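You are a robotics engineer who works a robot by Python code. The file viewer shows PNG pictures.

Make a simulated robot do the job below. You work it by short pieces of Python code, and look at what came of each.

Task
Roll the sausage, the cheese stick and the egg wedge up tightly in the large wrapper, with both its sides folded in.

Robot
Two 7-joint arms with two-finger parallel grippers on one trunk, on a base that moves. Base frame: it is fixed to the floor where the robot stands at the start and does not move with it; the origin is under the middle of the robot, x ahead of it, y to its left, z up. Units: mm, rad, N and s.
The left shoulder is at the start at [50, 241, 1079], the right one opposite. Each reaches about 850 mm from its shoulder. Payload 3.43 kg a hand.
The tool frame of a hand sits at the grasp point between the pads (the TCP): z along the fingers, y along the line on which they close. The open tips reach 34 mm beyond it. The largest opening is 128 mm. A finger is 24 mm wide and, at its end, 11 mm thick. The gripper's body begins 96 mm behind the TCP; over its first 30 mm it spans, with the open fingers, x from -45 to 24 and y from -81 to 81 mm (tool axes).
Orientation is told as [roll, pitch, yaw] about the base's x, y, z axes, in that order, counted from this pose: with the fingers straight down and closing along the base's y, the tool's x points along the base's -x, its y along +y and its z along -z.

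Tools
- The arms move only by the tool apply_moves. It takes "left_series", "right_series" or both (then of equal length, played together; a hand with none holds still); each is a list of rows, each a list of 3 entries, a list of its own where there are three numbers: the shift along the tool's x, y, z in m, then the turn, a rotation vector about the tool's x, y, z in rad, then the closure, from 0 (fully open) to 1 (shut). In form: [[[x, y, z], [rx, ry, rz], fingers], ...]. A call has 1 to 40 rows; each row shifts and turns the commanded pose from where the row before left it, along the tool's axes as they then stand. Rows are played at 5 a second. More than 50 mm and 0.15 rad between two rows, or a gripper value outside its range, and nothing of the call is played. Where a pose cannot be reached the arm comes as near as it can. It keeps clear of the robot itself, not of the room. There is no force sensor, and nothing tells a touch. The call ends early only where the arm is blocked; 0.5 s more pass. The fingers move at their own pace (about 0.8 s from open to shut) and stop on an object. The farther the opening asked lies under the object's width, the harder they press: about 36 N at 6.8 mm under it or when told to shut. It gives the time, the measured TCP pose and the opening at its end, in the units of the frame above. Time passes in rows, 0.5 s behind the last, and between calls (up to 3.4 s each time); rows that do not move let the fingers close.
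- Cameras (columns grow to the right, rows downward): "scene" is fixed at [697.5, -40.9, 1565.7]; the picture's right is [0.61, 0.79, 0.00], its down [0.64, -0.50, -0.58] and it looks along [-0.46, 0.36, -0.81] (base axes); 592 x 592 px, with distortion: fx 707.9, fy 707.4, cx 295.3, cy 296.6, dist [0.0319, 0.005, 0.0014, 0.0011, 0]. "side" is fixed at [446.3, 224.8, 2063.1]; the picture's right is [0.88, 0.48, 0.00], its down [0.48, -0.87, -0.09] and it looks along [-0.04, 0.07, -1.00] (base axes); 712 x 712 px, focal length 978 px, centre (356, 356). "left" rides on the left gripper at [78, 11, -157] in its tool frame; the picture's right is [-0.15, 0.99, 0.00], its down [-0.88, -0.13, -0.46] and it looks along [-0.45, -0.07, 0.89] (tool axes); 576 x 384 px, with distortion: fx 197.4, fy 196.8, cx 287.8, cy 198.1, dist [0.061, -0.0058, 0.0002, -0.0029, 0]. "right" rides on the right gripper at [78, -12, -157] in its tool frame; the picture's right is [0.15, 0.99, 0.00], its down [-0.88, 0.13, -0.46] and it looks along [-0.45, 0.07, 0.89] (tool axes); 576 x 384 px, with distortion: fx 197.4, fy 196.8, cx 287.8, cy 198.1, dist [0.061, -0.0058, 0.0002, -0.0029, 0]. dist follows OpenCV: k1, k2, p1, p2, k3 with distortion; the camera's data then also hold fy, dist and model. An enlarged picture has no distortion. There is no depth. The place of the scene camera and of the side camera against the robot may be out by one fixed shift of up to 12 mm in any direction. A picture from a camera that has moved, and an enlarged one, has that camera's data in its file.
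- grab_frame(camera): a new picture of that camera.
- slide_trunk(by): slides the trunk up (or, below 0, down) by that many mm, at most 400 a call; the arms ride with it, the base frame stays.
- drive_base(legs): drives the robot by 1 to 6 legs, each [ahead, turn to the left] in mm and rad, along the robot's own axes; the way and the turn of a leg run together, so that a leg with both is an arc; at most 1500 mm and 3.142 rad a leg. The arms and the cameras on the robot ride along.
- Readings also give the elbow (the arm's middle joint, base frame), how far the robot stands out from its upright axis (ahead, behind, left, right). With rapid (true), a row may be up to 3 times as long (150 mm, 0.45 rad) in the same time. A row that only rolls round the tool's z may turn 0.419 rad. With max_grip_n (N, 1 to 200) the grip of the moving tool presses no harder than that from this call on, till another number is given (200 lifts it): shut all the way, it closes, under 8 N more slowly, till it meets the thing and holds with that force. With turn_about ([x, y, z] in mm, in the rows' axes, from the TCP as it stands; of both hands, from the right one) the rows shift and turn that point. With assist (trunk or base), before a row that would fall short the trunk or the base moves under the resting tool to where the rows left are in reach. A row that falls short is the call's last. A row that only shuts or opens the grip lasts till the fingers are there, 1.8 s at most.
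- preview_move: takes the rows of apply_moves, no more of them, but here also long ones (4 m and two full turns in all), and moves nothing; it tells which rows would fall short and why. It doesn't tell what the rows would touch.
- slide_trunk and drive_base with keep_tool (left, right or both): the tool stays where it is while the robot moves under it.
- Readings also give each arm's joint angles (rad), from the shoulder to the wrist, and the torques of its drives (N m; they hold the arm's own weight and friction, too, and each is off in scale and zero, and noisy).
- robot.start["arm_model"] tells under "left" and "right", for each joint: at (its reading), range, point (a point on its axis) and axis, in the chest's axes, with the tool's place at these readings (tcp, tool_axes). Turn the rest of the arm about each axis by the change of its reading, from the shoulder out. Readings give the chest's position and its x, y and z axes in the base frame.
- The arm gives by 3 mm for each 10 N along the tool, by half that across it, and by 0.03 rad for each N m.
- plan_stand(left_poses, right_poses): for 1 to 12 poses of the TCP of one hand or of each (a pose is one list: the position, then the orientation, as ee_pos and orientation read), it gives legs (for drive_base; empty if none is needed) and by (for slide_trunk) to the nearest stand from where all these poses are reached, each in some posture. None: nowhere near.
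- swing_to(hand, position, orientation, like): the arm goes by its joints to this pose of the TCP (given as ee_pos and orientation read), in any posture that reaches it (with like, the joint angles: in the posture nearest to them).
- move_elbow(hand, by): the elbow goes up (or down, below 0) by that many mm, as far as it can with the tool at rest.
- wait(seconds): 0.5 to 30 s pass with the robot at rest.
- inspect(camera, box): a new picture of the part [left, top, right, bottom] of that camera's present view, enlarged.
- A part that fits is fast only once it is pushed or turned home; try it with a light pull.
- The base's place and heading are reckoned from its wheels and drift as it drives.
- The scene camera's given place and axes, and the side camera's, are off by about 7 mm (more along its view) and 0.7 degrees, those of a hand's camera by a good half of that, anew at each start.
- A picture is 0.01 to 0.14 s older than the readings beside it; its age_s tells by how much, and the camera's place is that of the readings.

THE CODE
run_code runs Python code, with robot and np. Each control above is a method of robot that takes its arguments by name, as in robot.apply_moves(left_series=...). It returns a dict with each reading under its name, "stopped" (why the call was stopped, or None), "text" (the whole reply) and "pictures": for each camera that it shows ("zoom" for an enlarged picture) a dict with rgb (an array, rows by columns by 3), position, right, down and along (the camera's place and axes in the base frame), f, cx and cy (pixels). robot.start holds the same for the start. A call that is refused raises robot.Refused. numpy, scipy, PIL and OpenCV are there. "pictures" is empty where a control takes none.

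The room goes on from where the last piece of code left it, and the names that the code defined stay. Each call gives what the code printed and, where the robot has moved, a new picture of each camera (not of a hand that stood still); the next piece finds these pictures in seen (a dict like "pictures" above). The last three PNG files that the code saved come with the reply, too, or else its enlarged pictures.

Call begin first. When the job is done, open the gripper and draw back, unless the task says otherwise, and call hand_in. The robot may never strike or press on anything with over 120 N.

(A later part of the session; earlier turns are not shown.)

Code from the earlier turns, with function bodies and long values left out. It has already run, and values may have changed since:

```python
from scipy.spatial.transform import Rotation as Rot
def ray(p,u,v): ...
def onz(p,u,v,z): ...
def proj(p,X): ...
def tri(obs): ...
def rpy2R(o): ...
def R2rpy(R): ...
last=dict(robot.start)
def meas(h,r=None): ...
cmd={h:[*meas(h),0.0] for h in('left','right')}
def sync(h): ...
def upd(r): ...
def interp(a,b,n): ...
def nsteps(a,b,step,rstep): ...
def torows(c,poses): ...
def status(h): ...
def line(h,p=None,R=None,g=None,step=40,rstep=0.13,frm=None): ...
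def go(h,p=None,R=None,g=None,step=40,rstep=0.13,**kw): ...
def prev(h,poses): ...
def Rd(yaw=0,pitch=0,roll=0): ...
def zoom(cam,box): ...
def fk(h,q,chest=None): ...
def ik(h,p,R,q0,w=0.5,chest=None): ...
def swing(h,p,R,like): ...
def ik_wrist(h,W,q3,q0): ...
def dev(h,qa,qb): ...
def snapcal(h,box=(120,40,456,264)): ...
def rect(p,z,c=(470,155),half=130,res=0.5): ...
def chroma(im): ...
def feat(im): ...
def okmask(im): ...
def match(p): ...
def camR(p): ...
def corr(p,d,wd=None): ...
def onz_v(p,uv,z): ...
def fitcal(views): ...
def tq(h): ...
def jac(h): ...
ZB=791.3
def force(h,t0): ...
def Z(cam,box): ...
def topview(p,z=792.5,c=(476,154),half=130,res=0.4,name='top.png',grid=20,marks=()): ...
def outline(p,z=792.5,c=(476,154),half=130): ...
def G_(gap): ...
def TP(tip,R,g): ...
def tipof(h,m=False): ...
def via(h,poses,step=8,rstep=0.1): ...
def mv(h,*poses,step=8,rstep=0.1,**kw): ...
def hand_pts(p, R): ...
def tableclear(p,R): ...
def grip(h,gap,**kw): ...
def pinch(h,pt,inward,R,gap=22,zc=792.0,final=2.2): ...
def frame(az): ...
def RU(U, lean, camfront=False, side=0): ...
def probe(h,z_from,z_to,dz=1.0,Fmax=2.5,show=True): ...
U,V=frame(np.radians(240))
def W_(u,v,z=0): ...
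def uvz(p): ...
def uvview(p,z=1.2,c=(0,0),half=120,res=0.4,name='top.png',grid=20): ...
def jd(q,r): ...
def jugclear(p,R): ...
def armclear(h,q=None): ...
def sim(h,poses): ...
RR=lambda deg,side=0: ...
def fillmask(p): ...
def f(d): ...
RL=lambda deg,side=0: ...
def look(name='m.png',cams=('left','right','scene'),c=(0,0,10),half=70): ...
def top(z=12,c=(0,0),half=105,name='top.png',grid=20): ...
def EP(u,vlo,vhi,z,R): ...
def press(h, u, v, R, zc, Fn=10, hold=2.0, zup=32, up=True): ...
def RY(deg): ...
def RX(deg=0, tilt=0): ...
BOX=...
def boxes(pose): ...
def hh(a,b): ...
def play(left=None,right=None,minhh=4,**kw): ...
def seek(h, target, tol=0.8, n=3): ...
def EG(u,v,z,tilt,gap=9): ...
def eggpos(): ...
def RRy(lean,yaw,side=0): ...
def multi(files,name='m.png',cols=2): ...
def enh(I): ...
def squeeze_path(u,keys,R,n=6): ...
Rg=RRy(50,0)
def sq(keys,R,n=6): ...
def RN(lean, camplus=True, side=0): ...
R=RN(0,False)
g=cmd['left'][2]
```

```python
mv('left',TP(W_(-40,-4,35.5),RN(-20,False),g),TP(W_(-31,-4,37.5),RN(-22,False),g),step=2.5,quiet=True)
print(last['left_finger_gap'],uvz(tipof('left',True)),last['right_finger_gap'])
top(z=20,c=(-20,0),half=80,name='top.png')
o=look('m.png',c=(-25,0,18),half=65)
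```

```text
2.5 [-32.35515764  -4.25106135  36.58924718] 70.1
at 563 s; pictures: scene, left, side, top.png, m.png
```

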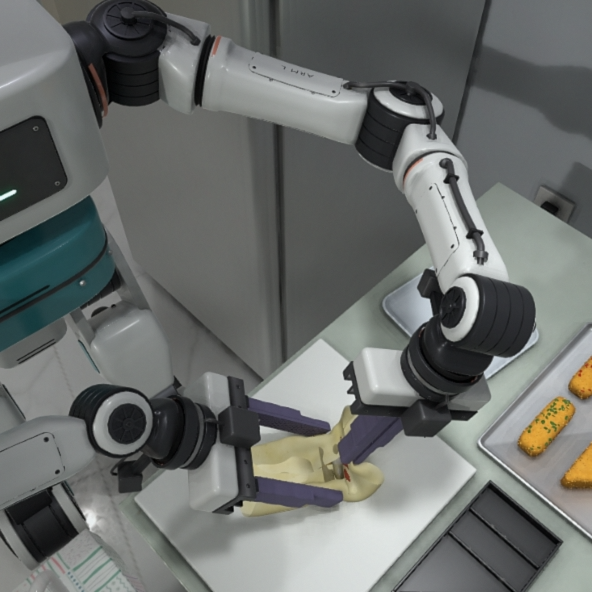

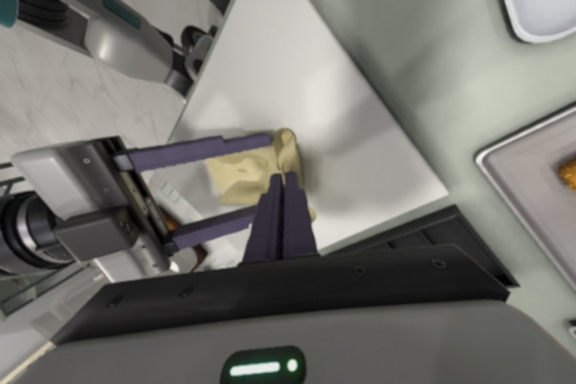

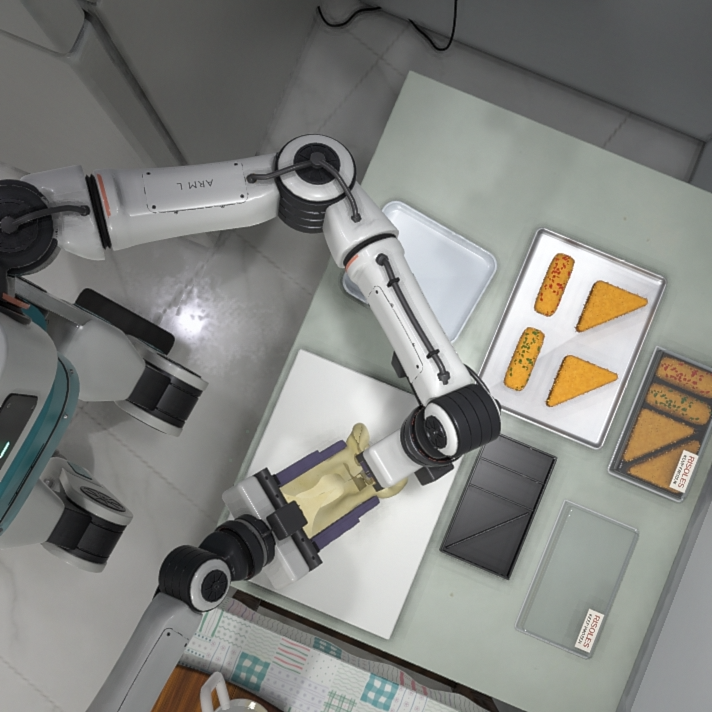

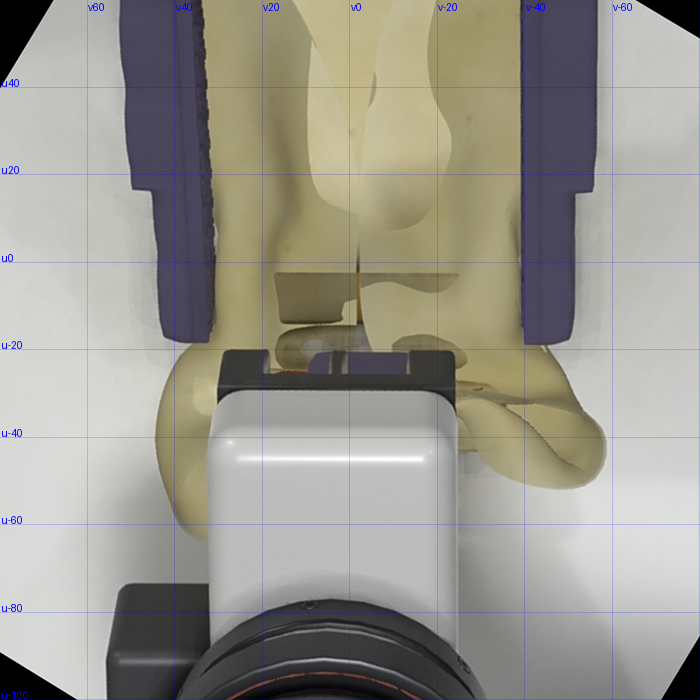

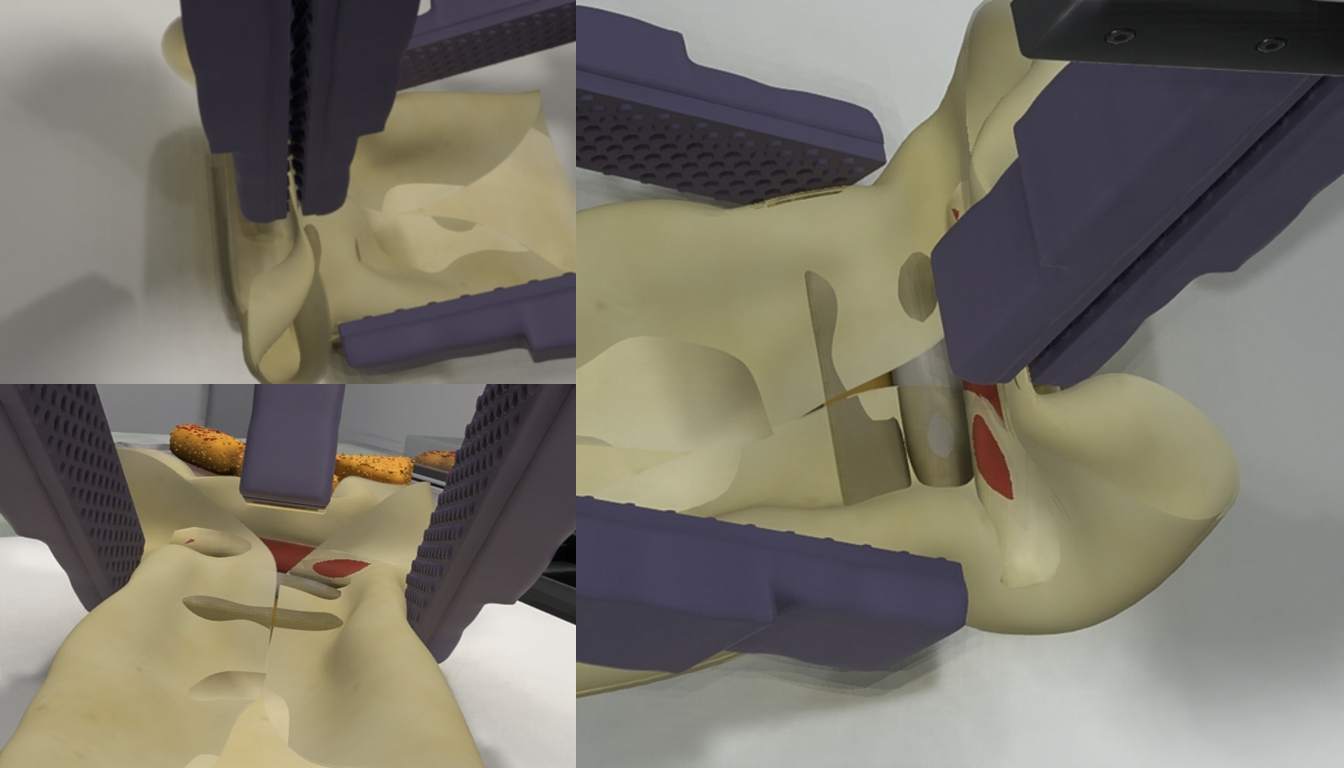

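```python
mv('left',TP(W_(-42,-4,33),RN(-22,False),g),step=2.5,quiet=True)
play(right=sq([(-12,-38.5,30.5,15),(-12,-44,37,15)],Rg,3)+[EP(-12,-44,37,15,Rg)]*2,max_grip_n=200,quiet=True)
print(last['right_finger_gap'])
mv('right',EP(10,-44,37,38,Rg),step=4,quiet=True)
o=look('m0.png',c=(-20,0,15),half=70)
mv('right',EP(14,-19,13,38,Rg),step=4,quiet=True);grip('right',32)
top(z=12,c=(-5,0),half=90,name='top.png')
```

```text
81.4
right gap 31.5
at 570 s; pictures: scene, right, left, side, m0.png, top.png
```

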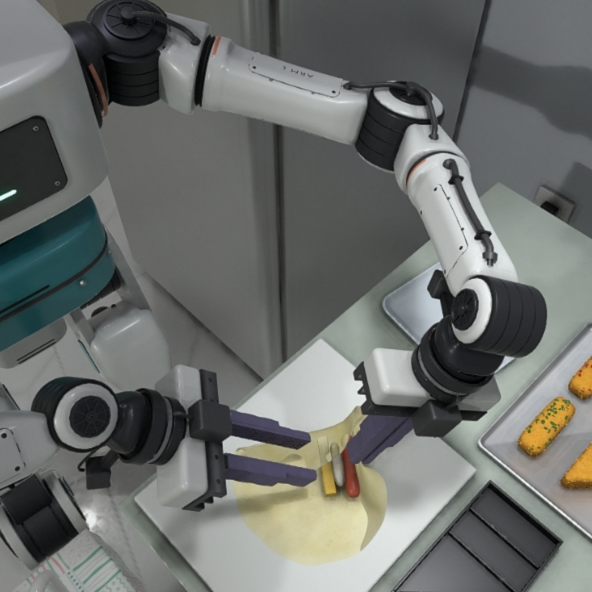

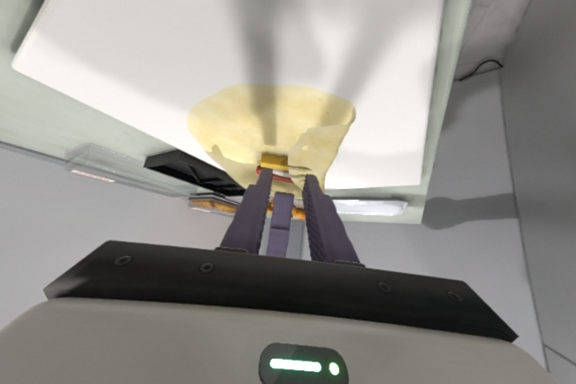

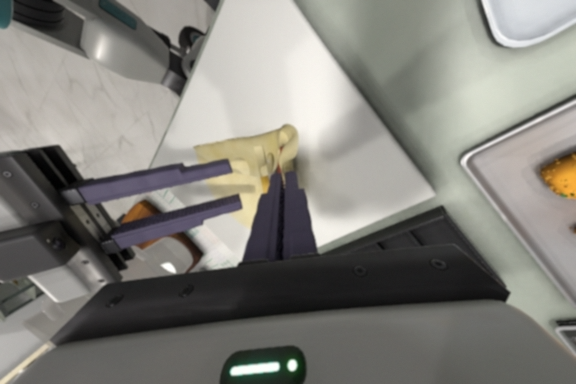

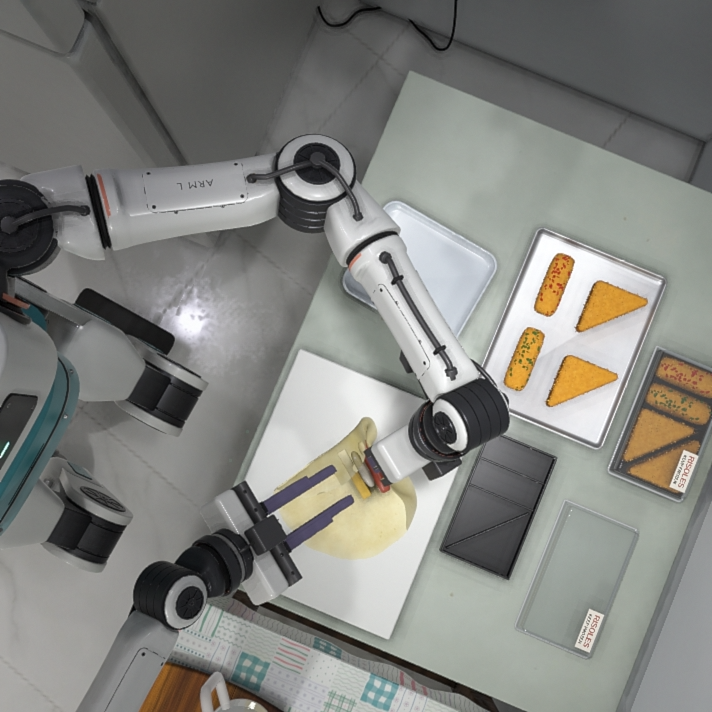

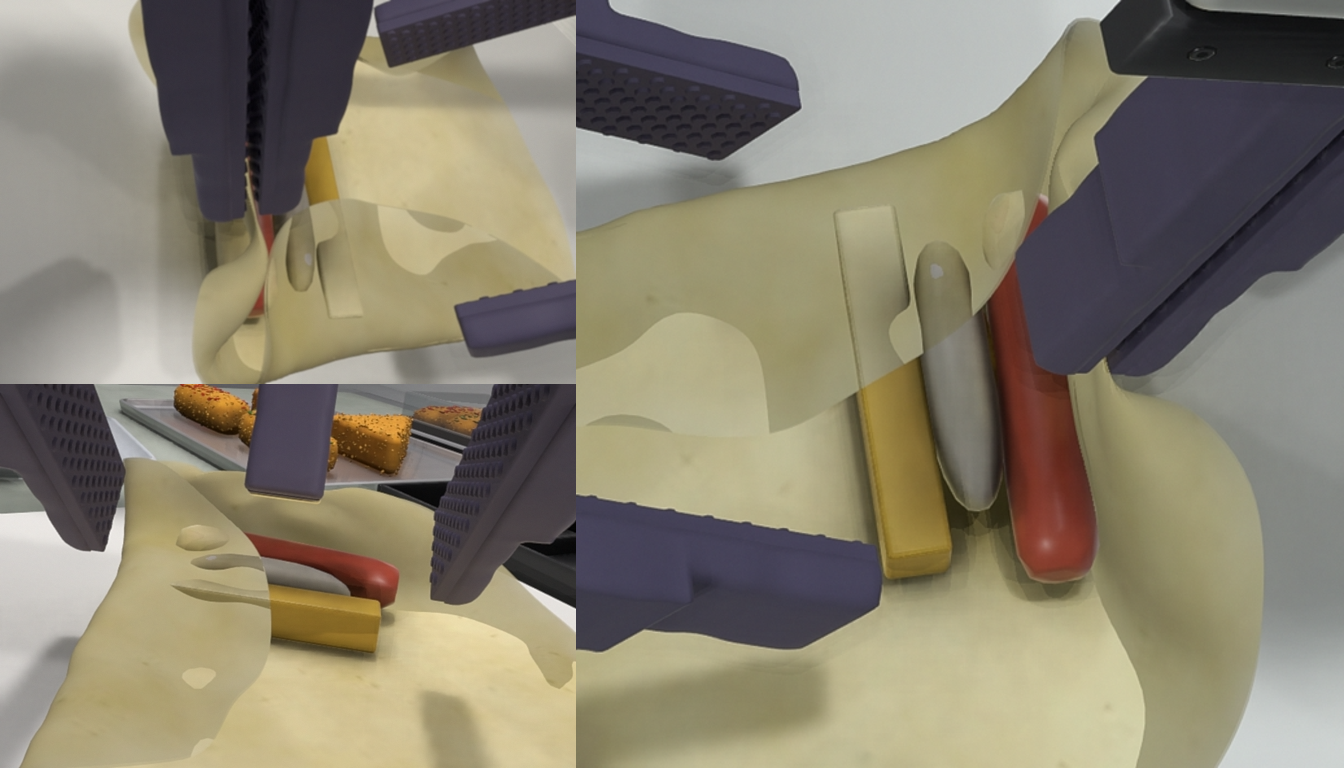

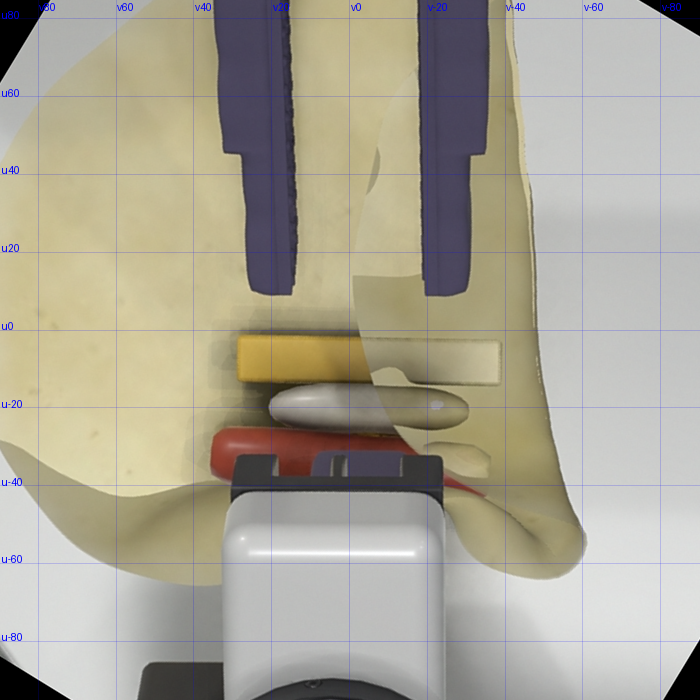

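```python
mv('right',EP(60,-16,16,50,Rg),step=10,quiet=True)
mv('left',TP(W_(-52,-4,27),RN(-15,False),g),TP(W_(-61,-4,17),RN(-8,False),g),TP(W_(-65,-4,9),RN(0,False),g),step=3,quiet=True)
R=RN(0,False)
play(left=[TP(W_(-64-x/2,-4,9),R,G_(x)) for x in (8,14,20,26,32,32)],quiet=True)
mv('left',TP(W_(-82,-4,45),R,G_(32)),step=6,quiet=True)
mv('left',TP(W_(-85,0,60),RL(-10),G_(80)),TP(W_(-85,0,60),RL(-40),G_(128)),step=15,rstep=0.13,quiet=True)
top(z=4,c=(0,10),half=115,name='top.png')
o=look('m.png',c=(-15,10,5),half=95)
```

```text
at 580 s; pictures: scene, right, left, side, top.png, m.png
```

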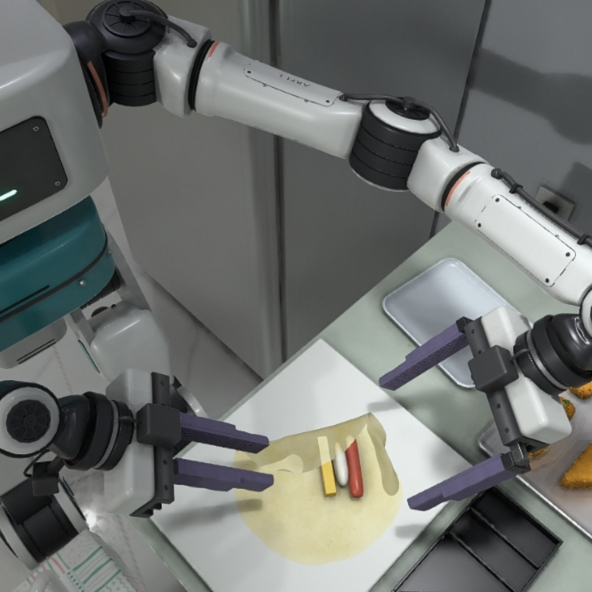

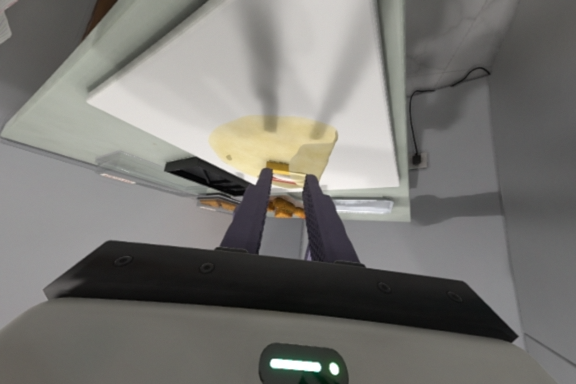

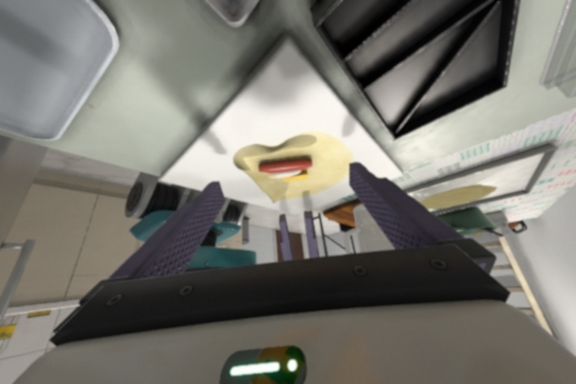

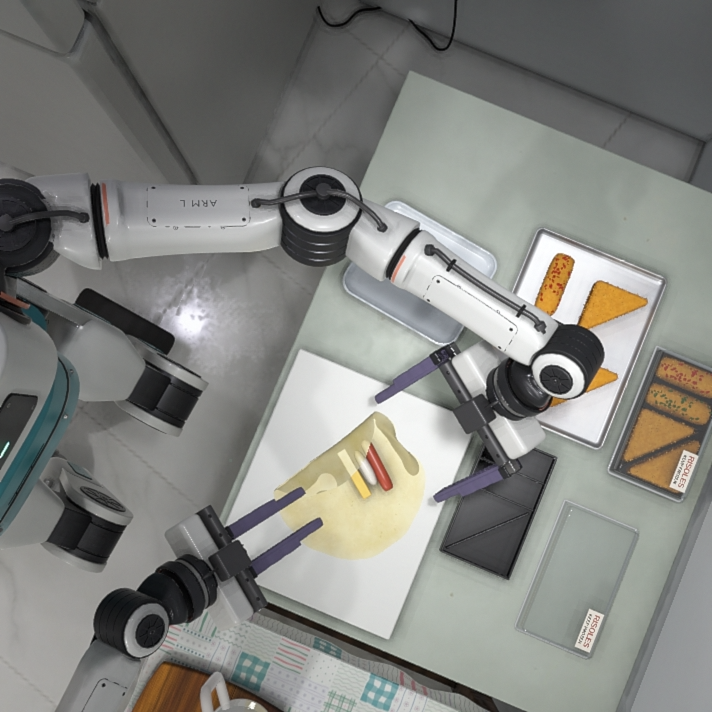

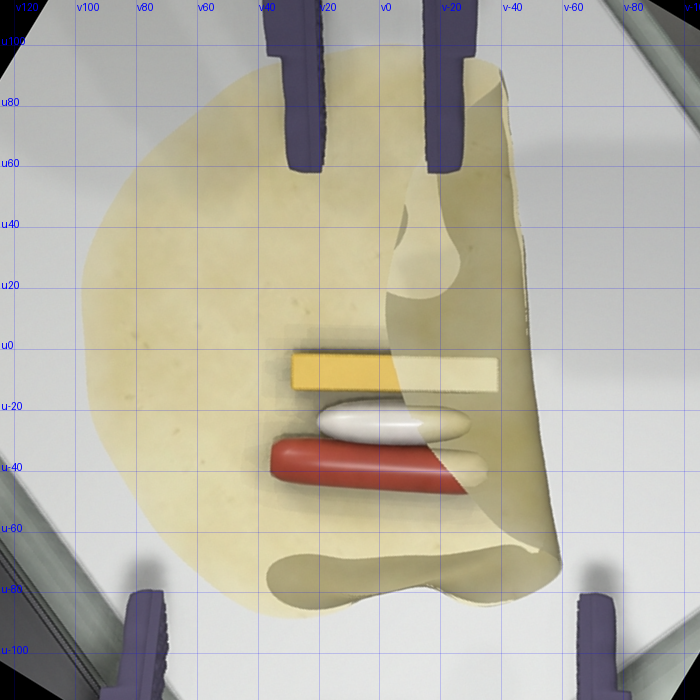

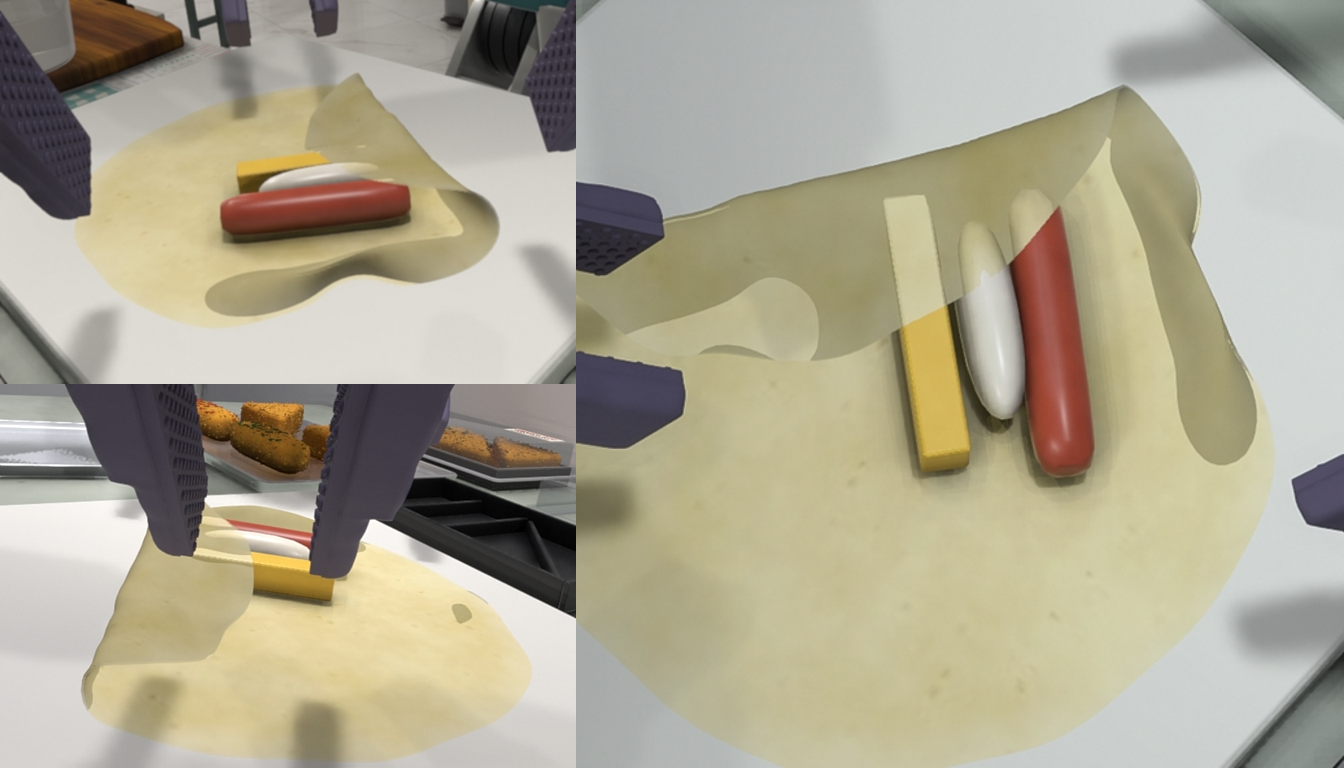

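```python
mv('right',TP(W_(75,10,50),RRy(43,-7),1),step=10,quiet=True)
R=RL(-10)
mv('left',TP(W_(-50,20,70),RL(-30),G_(60)),TP(W_(14,79,45),R,G_(27)),step=15,quiet=True)
pinch('left',W_(14,66.5,0)[:2],-V[:2],R,gap=27,zc=ZB+2.9,final=2.0)
print(last['left_finger_gap'],uvz(tipof('left',True)))
if last['left_finger_gap']>2.1:
    g=cmd['left'][2]
    mv('left',TP(W_(14,64,14),RL(-10),g),TP(W_(14,55,25),RL(-10),g),TP(W_(14,42,31),RL(-10),g),TP(W_(14,32,31),RL(-10,10),g),TP(W_(14,22,27),RL(-10,22),g),TP(W_(14,14,21),RL(-10,30),g),step=4,quiet=True)
print(last['left_finger_gap'],uvz(tipof('left',True)))
top(z=10,c=(0,10),half=115,name='top.png')
o=look('m.png',c=(0,30,15),half=75)
```

```text
left gap 27.1
left pos [541.7 126.  828. ] rpy [ 0.    -0.173 -2.098] gap 27.1 err [-0.2  0.3  0.3] [ 0.001 -0.001 -0.004]
F [ 2.2 -1.4 -5.1]
left pos [532.1 132.2 829.5] rpy [ 0.008 -0.172 -2.103] gap 2.6 err [1.1 0.2 1.8] [-0.002 -0.008 -0.007]
2.6 [13.18751515 68.52709313  4.70276128]
2.6 [12.35980055 13.93286089 20.81537036]
at 593 s; pictures: scene, right, left, side, top.png, m.png
```

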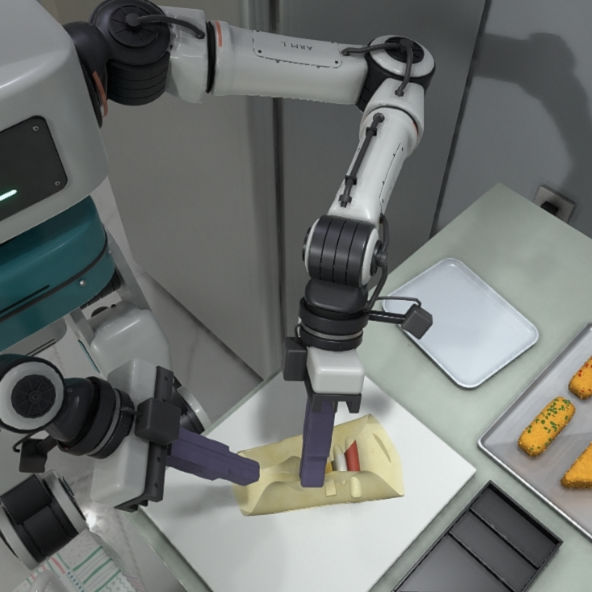

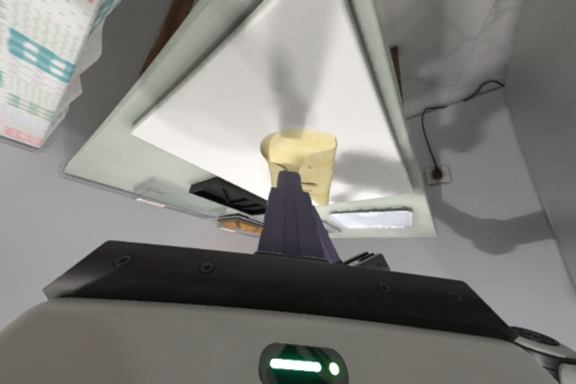

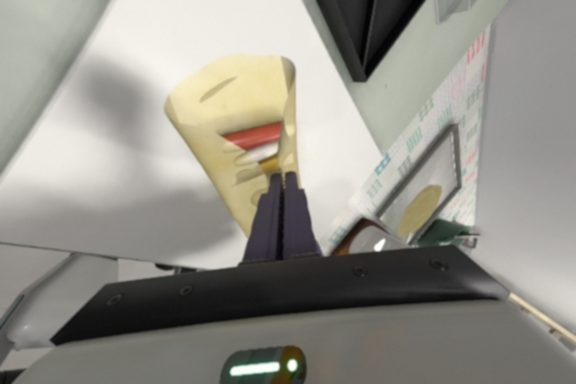

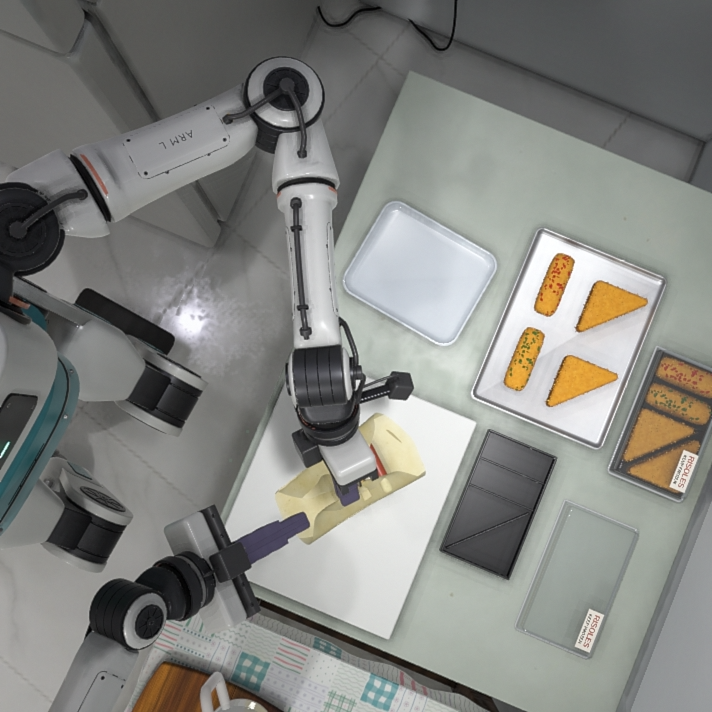

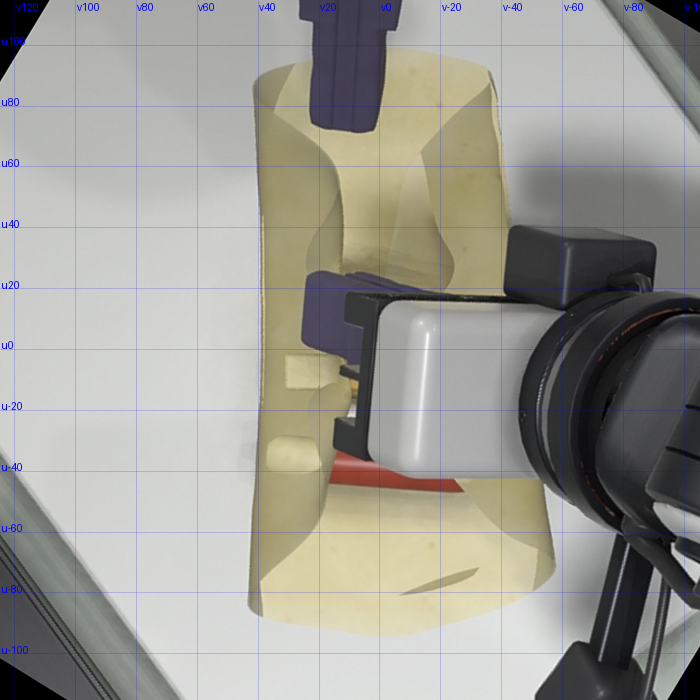

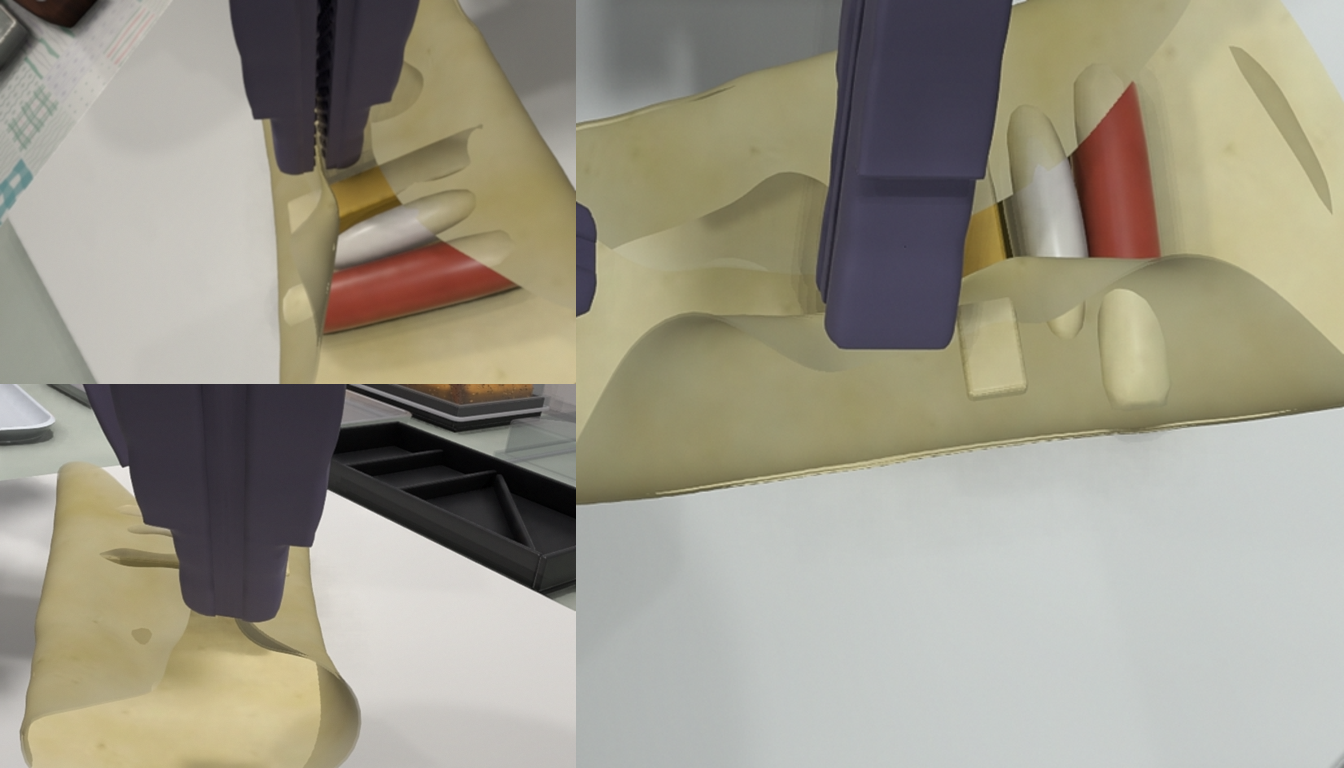

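```python
Rp=RRy(43,-7)
mv('right',TP(W_(62,36,45),Rp,1),step=10,quiet=True)
press('right',56,33,Rp,11.2,Fn=9,hold=1.0,zup=32,up=False)
R=cmd['left'][1]
play(left=[TP(W_(14,14-(x-2)/2*0.8,21),R,G_(x)) for x in (6,10,14,14)],quiet=True)
mv('left',TP(W_(14,-8,50),R,G_(14)),step=5,quiet=True)
mv('left',TP(W_(-65,0,60),RL(-40),1),step=15,quiet=True)
top(z=6,c=(0,0),half=115,name='top.png')
o=look('m.png',c=(0,10,10),half=85)
```

```text
right press [54.9 32.4 10.4] F [-1.6 -0.8 -7.2]
at 604 s; pictures: scene, right, left, side, top.png, m.png
```

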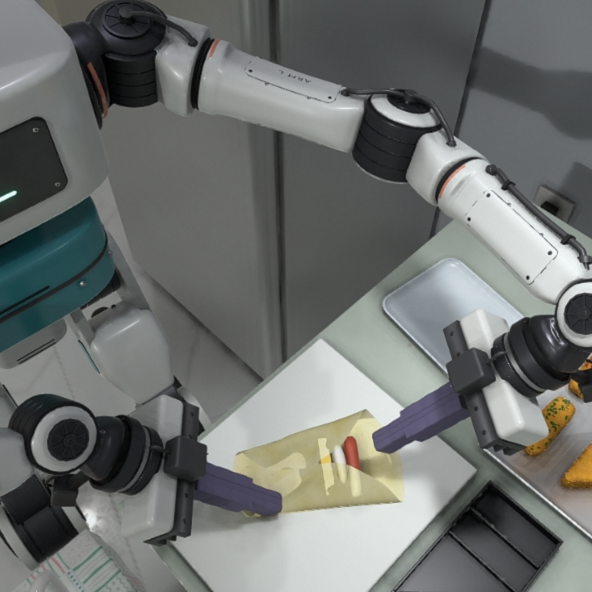

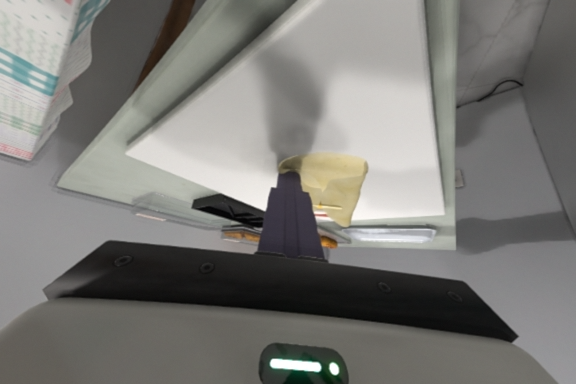

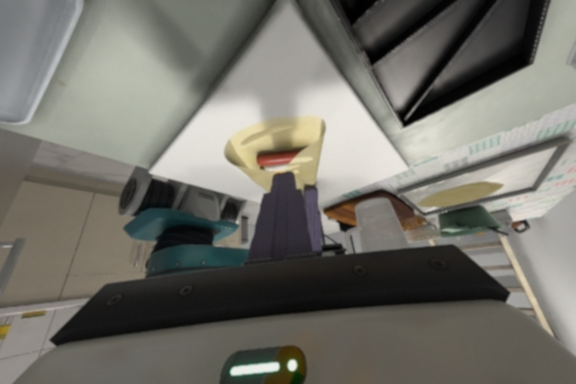

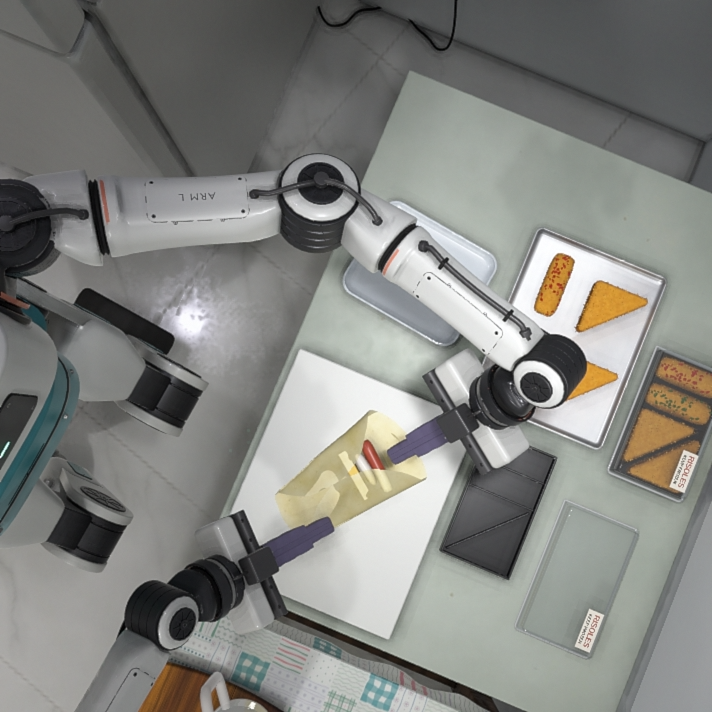

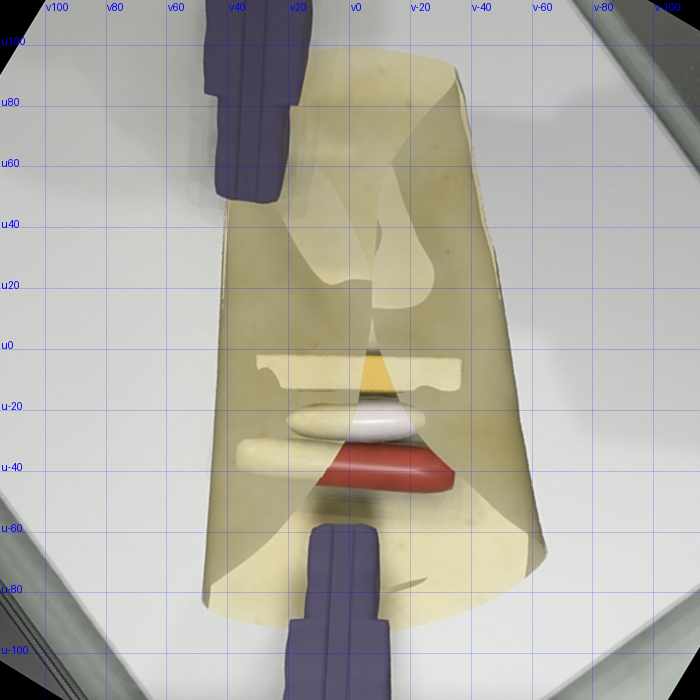

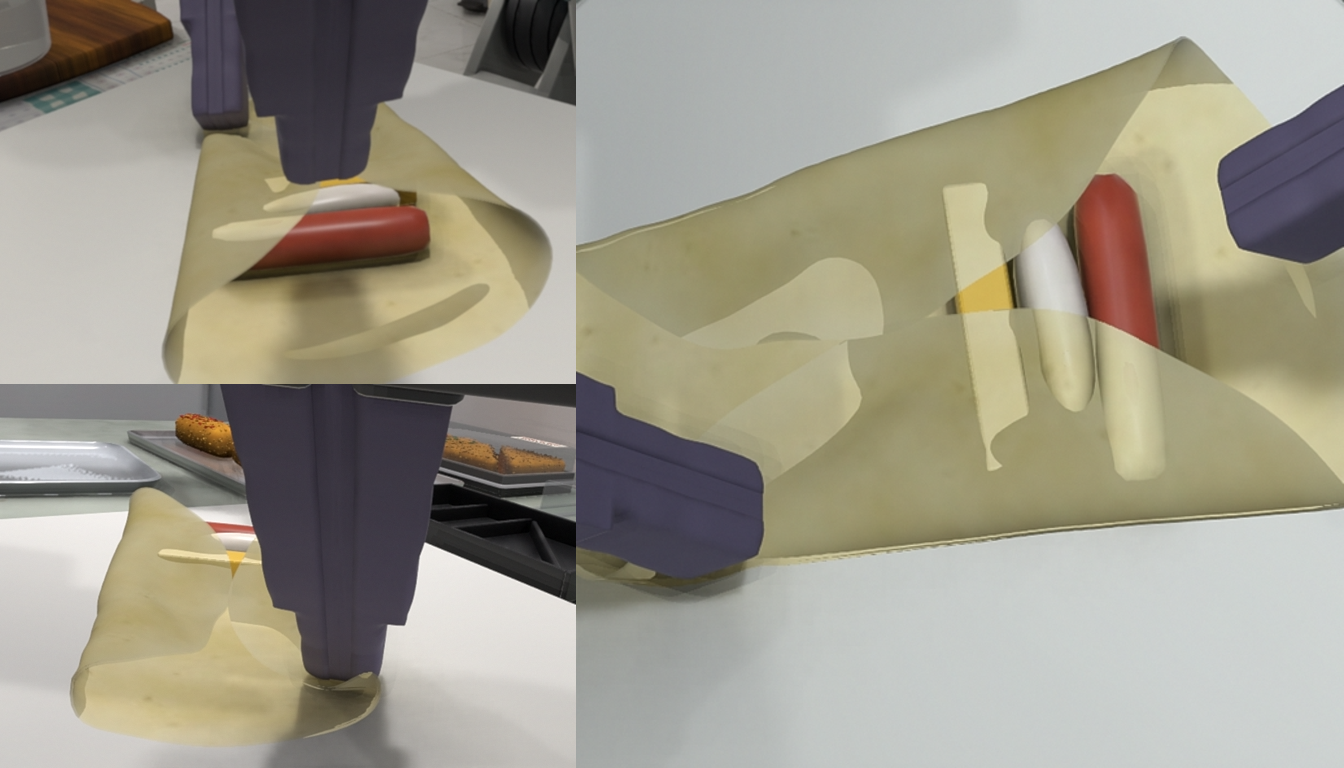

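```python
R=RL(-3)
for u in (28,22):
    P_=TP(W_(u,36,4),R,1);print(u,hh(P_,cmd['right']),hh(TP(W_(u,36,30),R,1),cmd['right']))
R=RL(-6)
for u in (28,22):
    P_=TP(W_(u,36,4),R,1);print(u,hh(P_,cmd['right']),hh(TP(W_(u,36,30),R,1),cmd['right']))
press('left',27,36,R,5.0,Fn=12,hold=2.0,zup=30,up=False)
o=look('m.png',c=(10,20,10),half=75)
```

```text
28 0.0 0.0
22 0.0 0.0
28 0.0 0.0
22 0.0 0.0
Traceback (most recent call last):
  File "code117", line 7, in <module>
    press('left',27,36,R,5.0,Fn=12,hold=2.0,zup=30,up=False)
    ~~~~~^^^^^^^^^^^^^^^^^^^^^^^^^^^^^^^^^^^^^^^^^^^^^^^^^^^
  File "code68", line 9, in press
    play(**{h:ps},quiet=True);t0=tq(h)
    ~~~~^^^^^^^^^^^^^^^^^^^^^
  File "code79", line 22, in play
    if d<minhh: raise RuntimeError(f'hands too near {d:.0f}')
                ^^^^^^^^^^^^^^^^^^^^^^^^^^^^^^^^^^^^^^^^^^^^^
RuntimeError: hands too near 0
at 604 s; pictures: none, as the robot has not moved
```

```python
for lean in (-15,-20,-25,-30):
    print(lean,hh(TP(W_(25,36,8),RL(lean),1),cmd['right']),hh(TP(W_(25,36,32),RL(lean),1),cmd['right']))
R=RL(-28)
press('left',25,36,R,9.5,Fn=5,hold=0,zup=32,up=False)
mv('right',TP(W_(62,30,40),Rp,1),step=5,quiet=True)
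ps=via('right',[TP(W_(130,-30,70),RRy(45,-10),1)],step=12);print(sim('right',ps)[0],hh(TP(W_(75,32,5),RL(0),1),ps[-1]))
play(right=ps,quiet=True)
t0=tq('left')
mv('left',TP(W_(26,36,5.5),RL(-14),1),TP(W_(26.5,36,1.5),RL(0),1),step=2,rstep=0.06,quiet=True)
print(uvz(tipof('left',True)),force('left',t0))
o=look('m.png',c=(15,20,10),half=75)
```

```text
-15 0.0 2.922651119397898
-20 5.840812257885446 16.13031700808854
-25 10.539381970621573 22.097002968957284
-30 10.82689854924684 23.08118648886557
left press [23.2 35.8  8. ] F [ 0.8 -0.  -3.8]
68 24.01874725279577
[24.95928343 35.55386662  3.40090099] [ 1.71004663 -3.82375    -2.29724741]
at 616 s; pictures: scene, right, left, side, m.png
```

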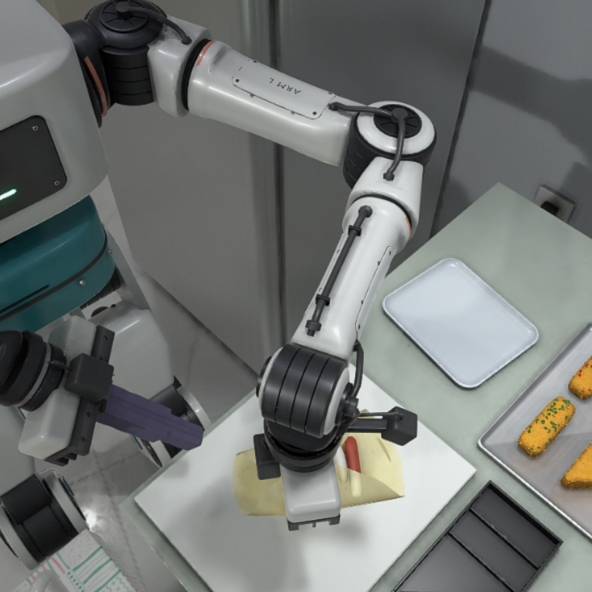

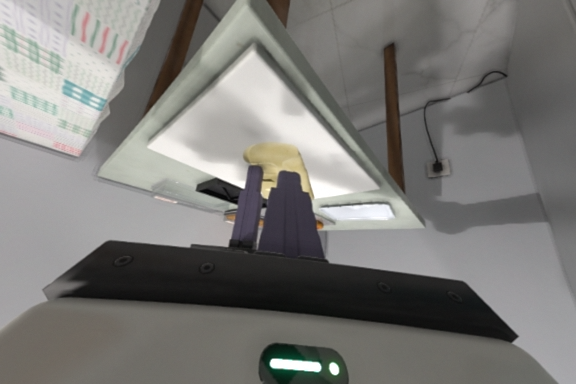

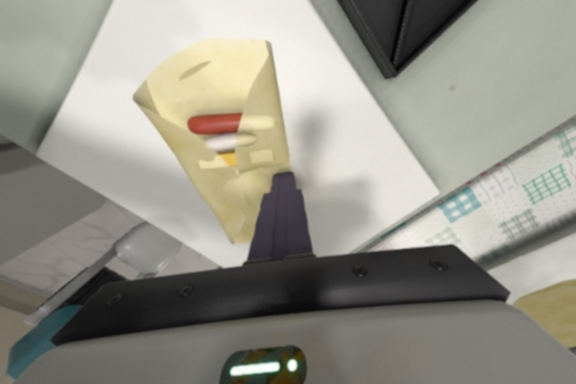

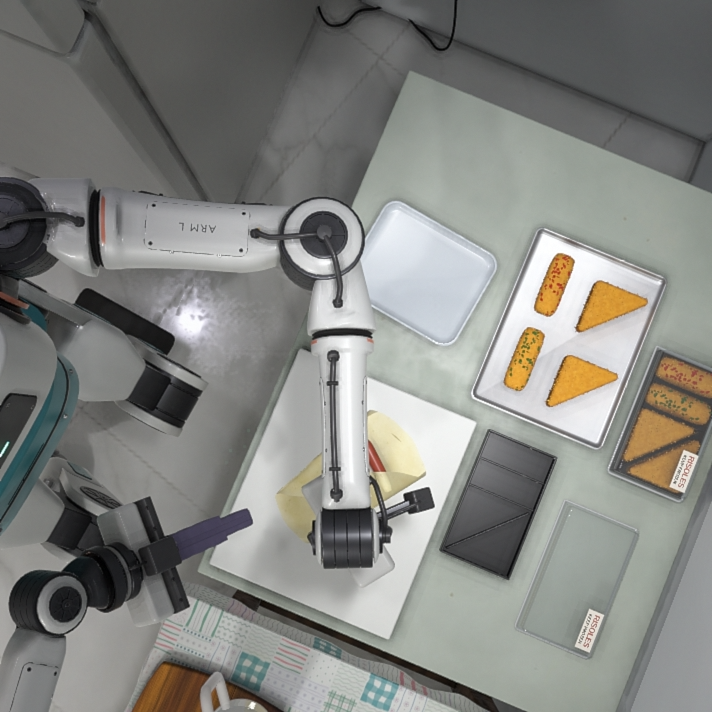

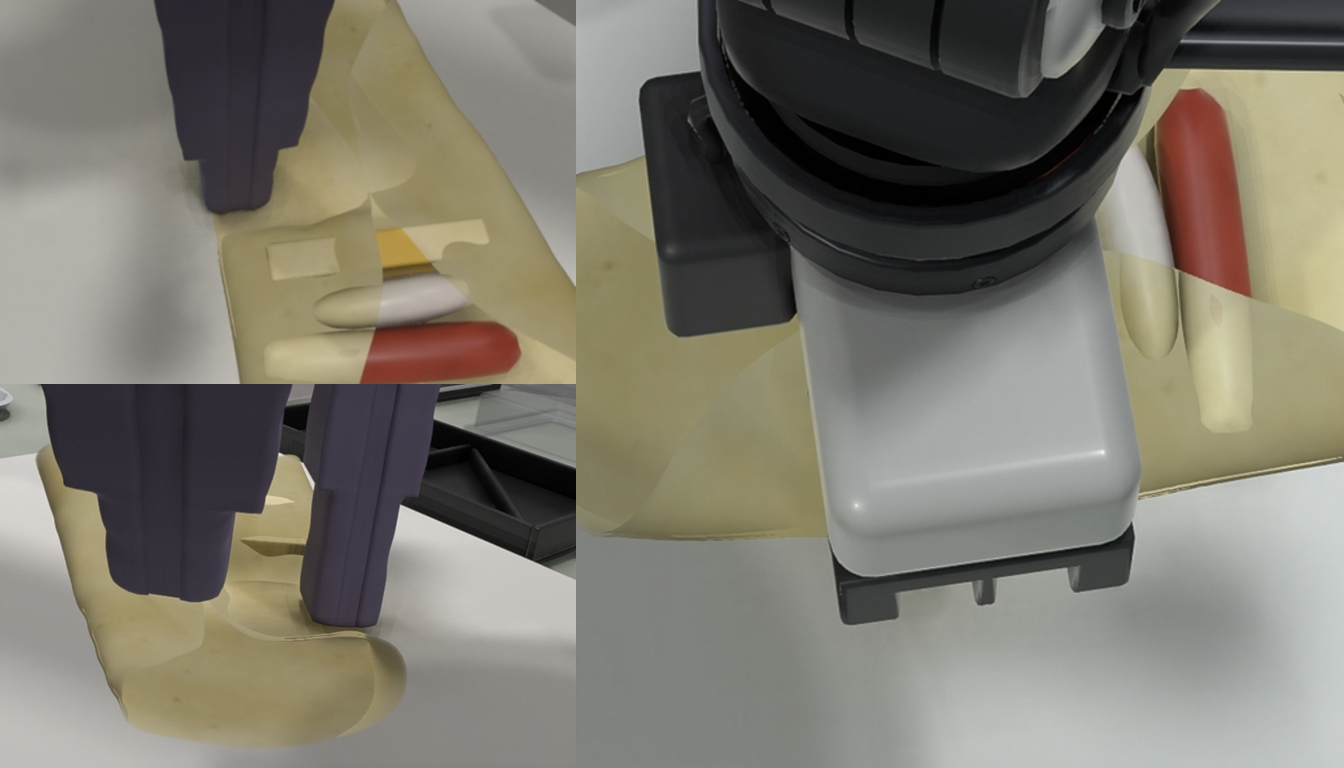

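```python
R=RL(0)
def stamp(u,v,R,zlow=-1.0,zup=12,hold=1.5,h='left'):
    g=cmd[h][2];t=uvz(tipof(h))
    if np.hypot(t[0]-u,t[1]-v)>2:
        mv(h,TP(W_(t[0],t[1],zup),R,g),step=4,quiet=True)
        mv(h,TP(W_(u,v,zup),R,g),step=6,quiet=True)
    t0=tq(h)
    mv(h,TP(W_(u,v,5),R,g),TP(W_(u,v,zlow),R,g),step=2.5,quiet=True)
    print(uvz(tipof(h,True)).round(1),force(h,t0).round(1))
    if hold: upd(robot.wait(seconds=hold))
mv('left',TP(W_(26.5,36,-1),R,1),step=2,quiet=True);print(uvz(tipof('left',True)),force('left',t0));upd(robot.wait(seconds=1.5))
stamp(48,38,R,zup=15)
o=look('m0.png',cams=('left','right'),c=(40,25,5),half=60)
stamp(70,38,R,zup=15)
o=look('m1.png',cams=('left','right'),c=(55,25,5),half=60)
multi(['m0.png','m1.png'])
```

```text
[24.87268089 35.50386662  3.40090099] [ 0.80697028 -2.75027691 -5.59198114]
[46.9 36.6  3.1] [  3.2  -3.7 -12.3]
[68.7 37.   3.8] [  0.9  -0.4 -11.1]
at 630 s; pictures: scene, left, side, m.png
```

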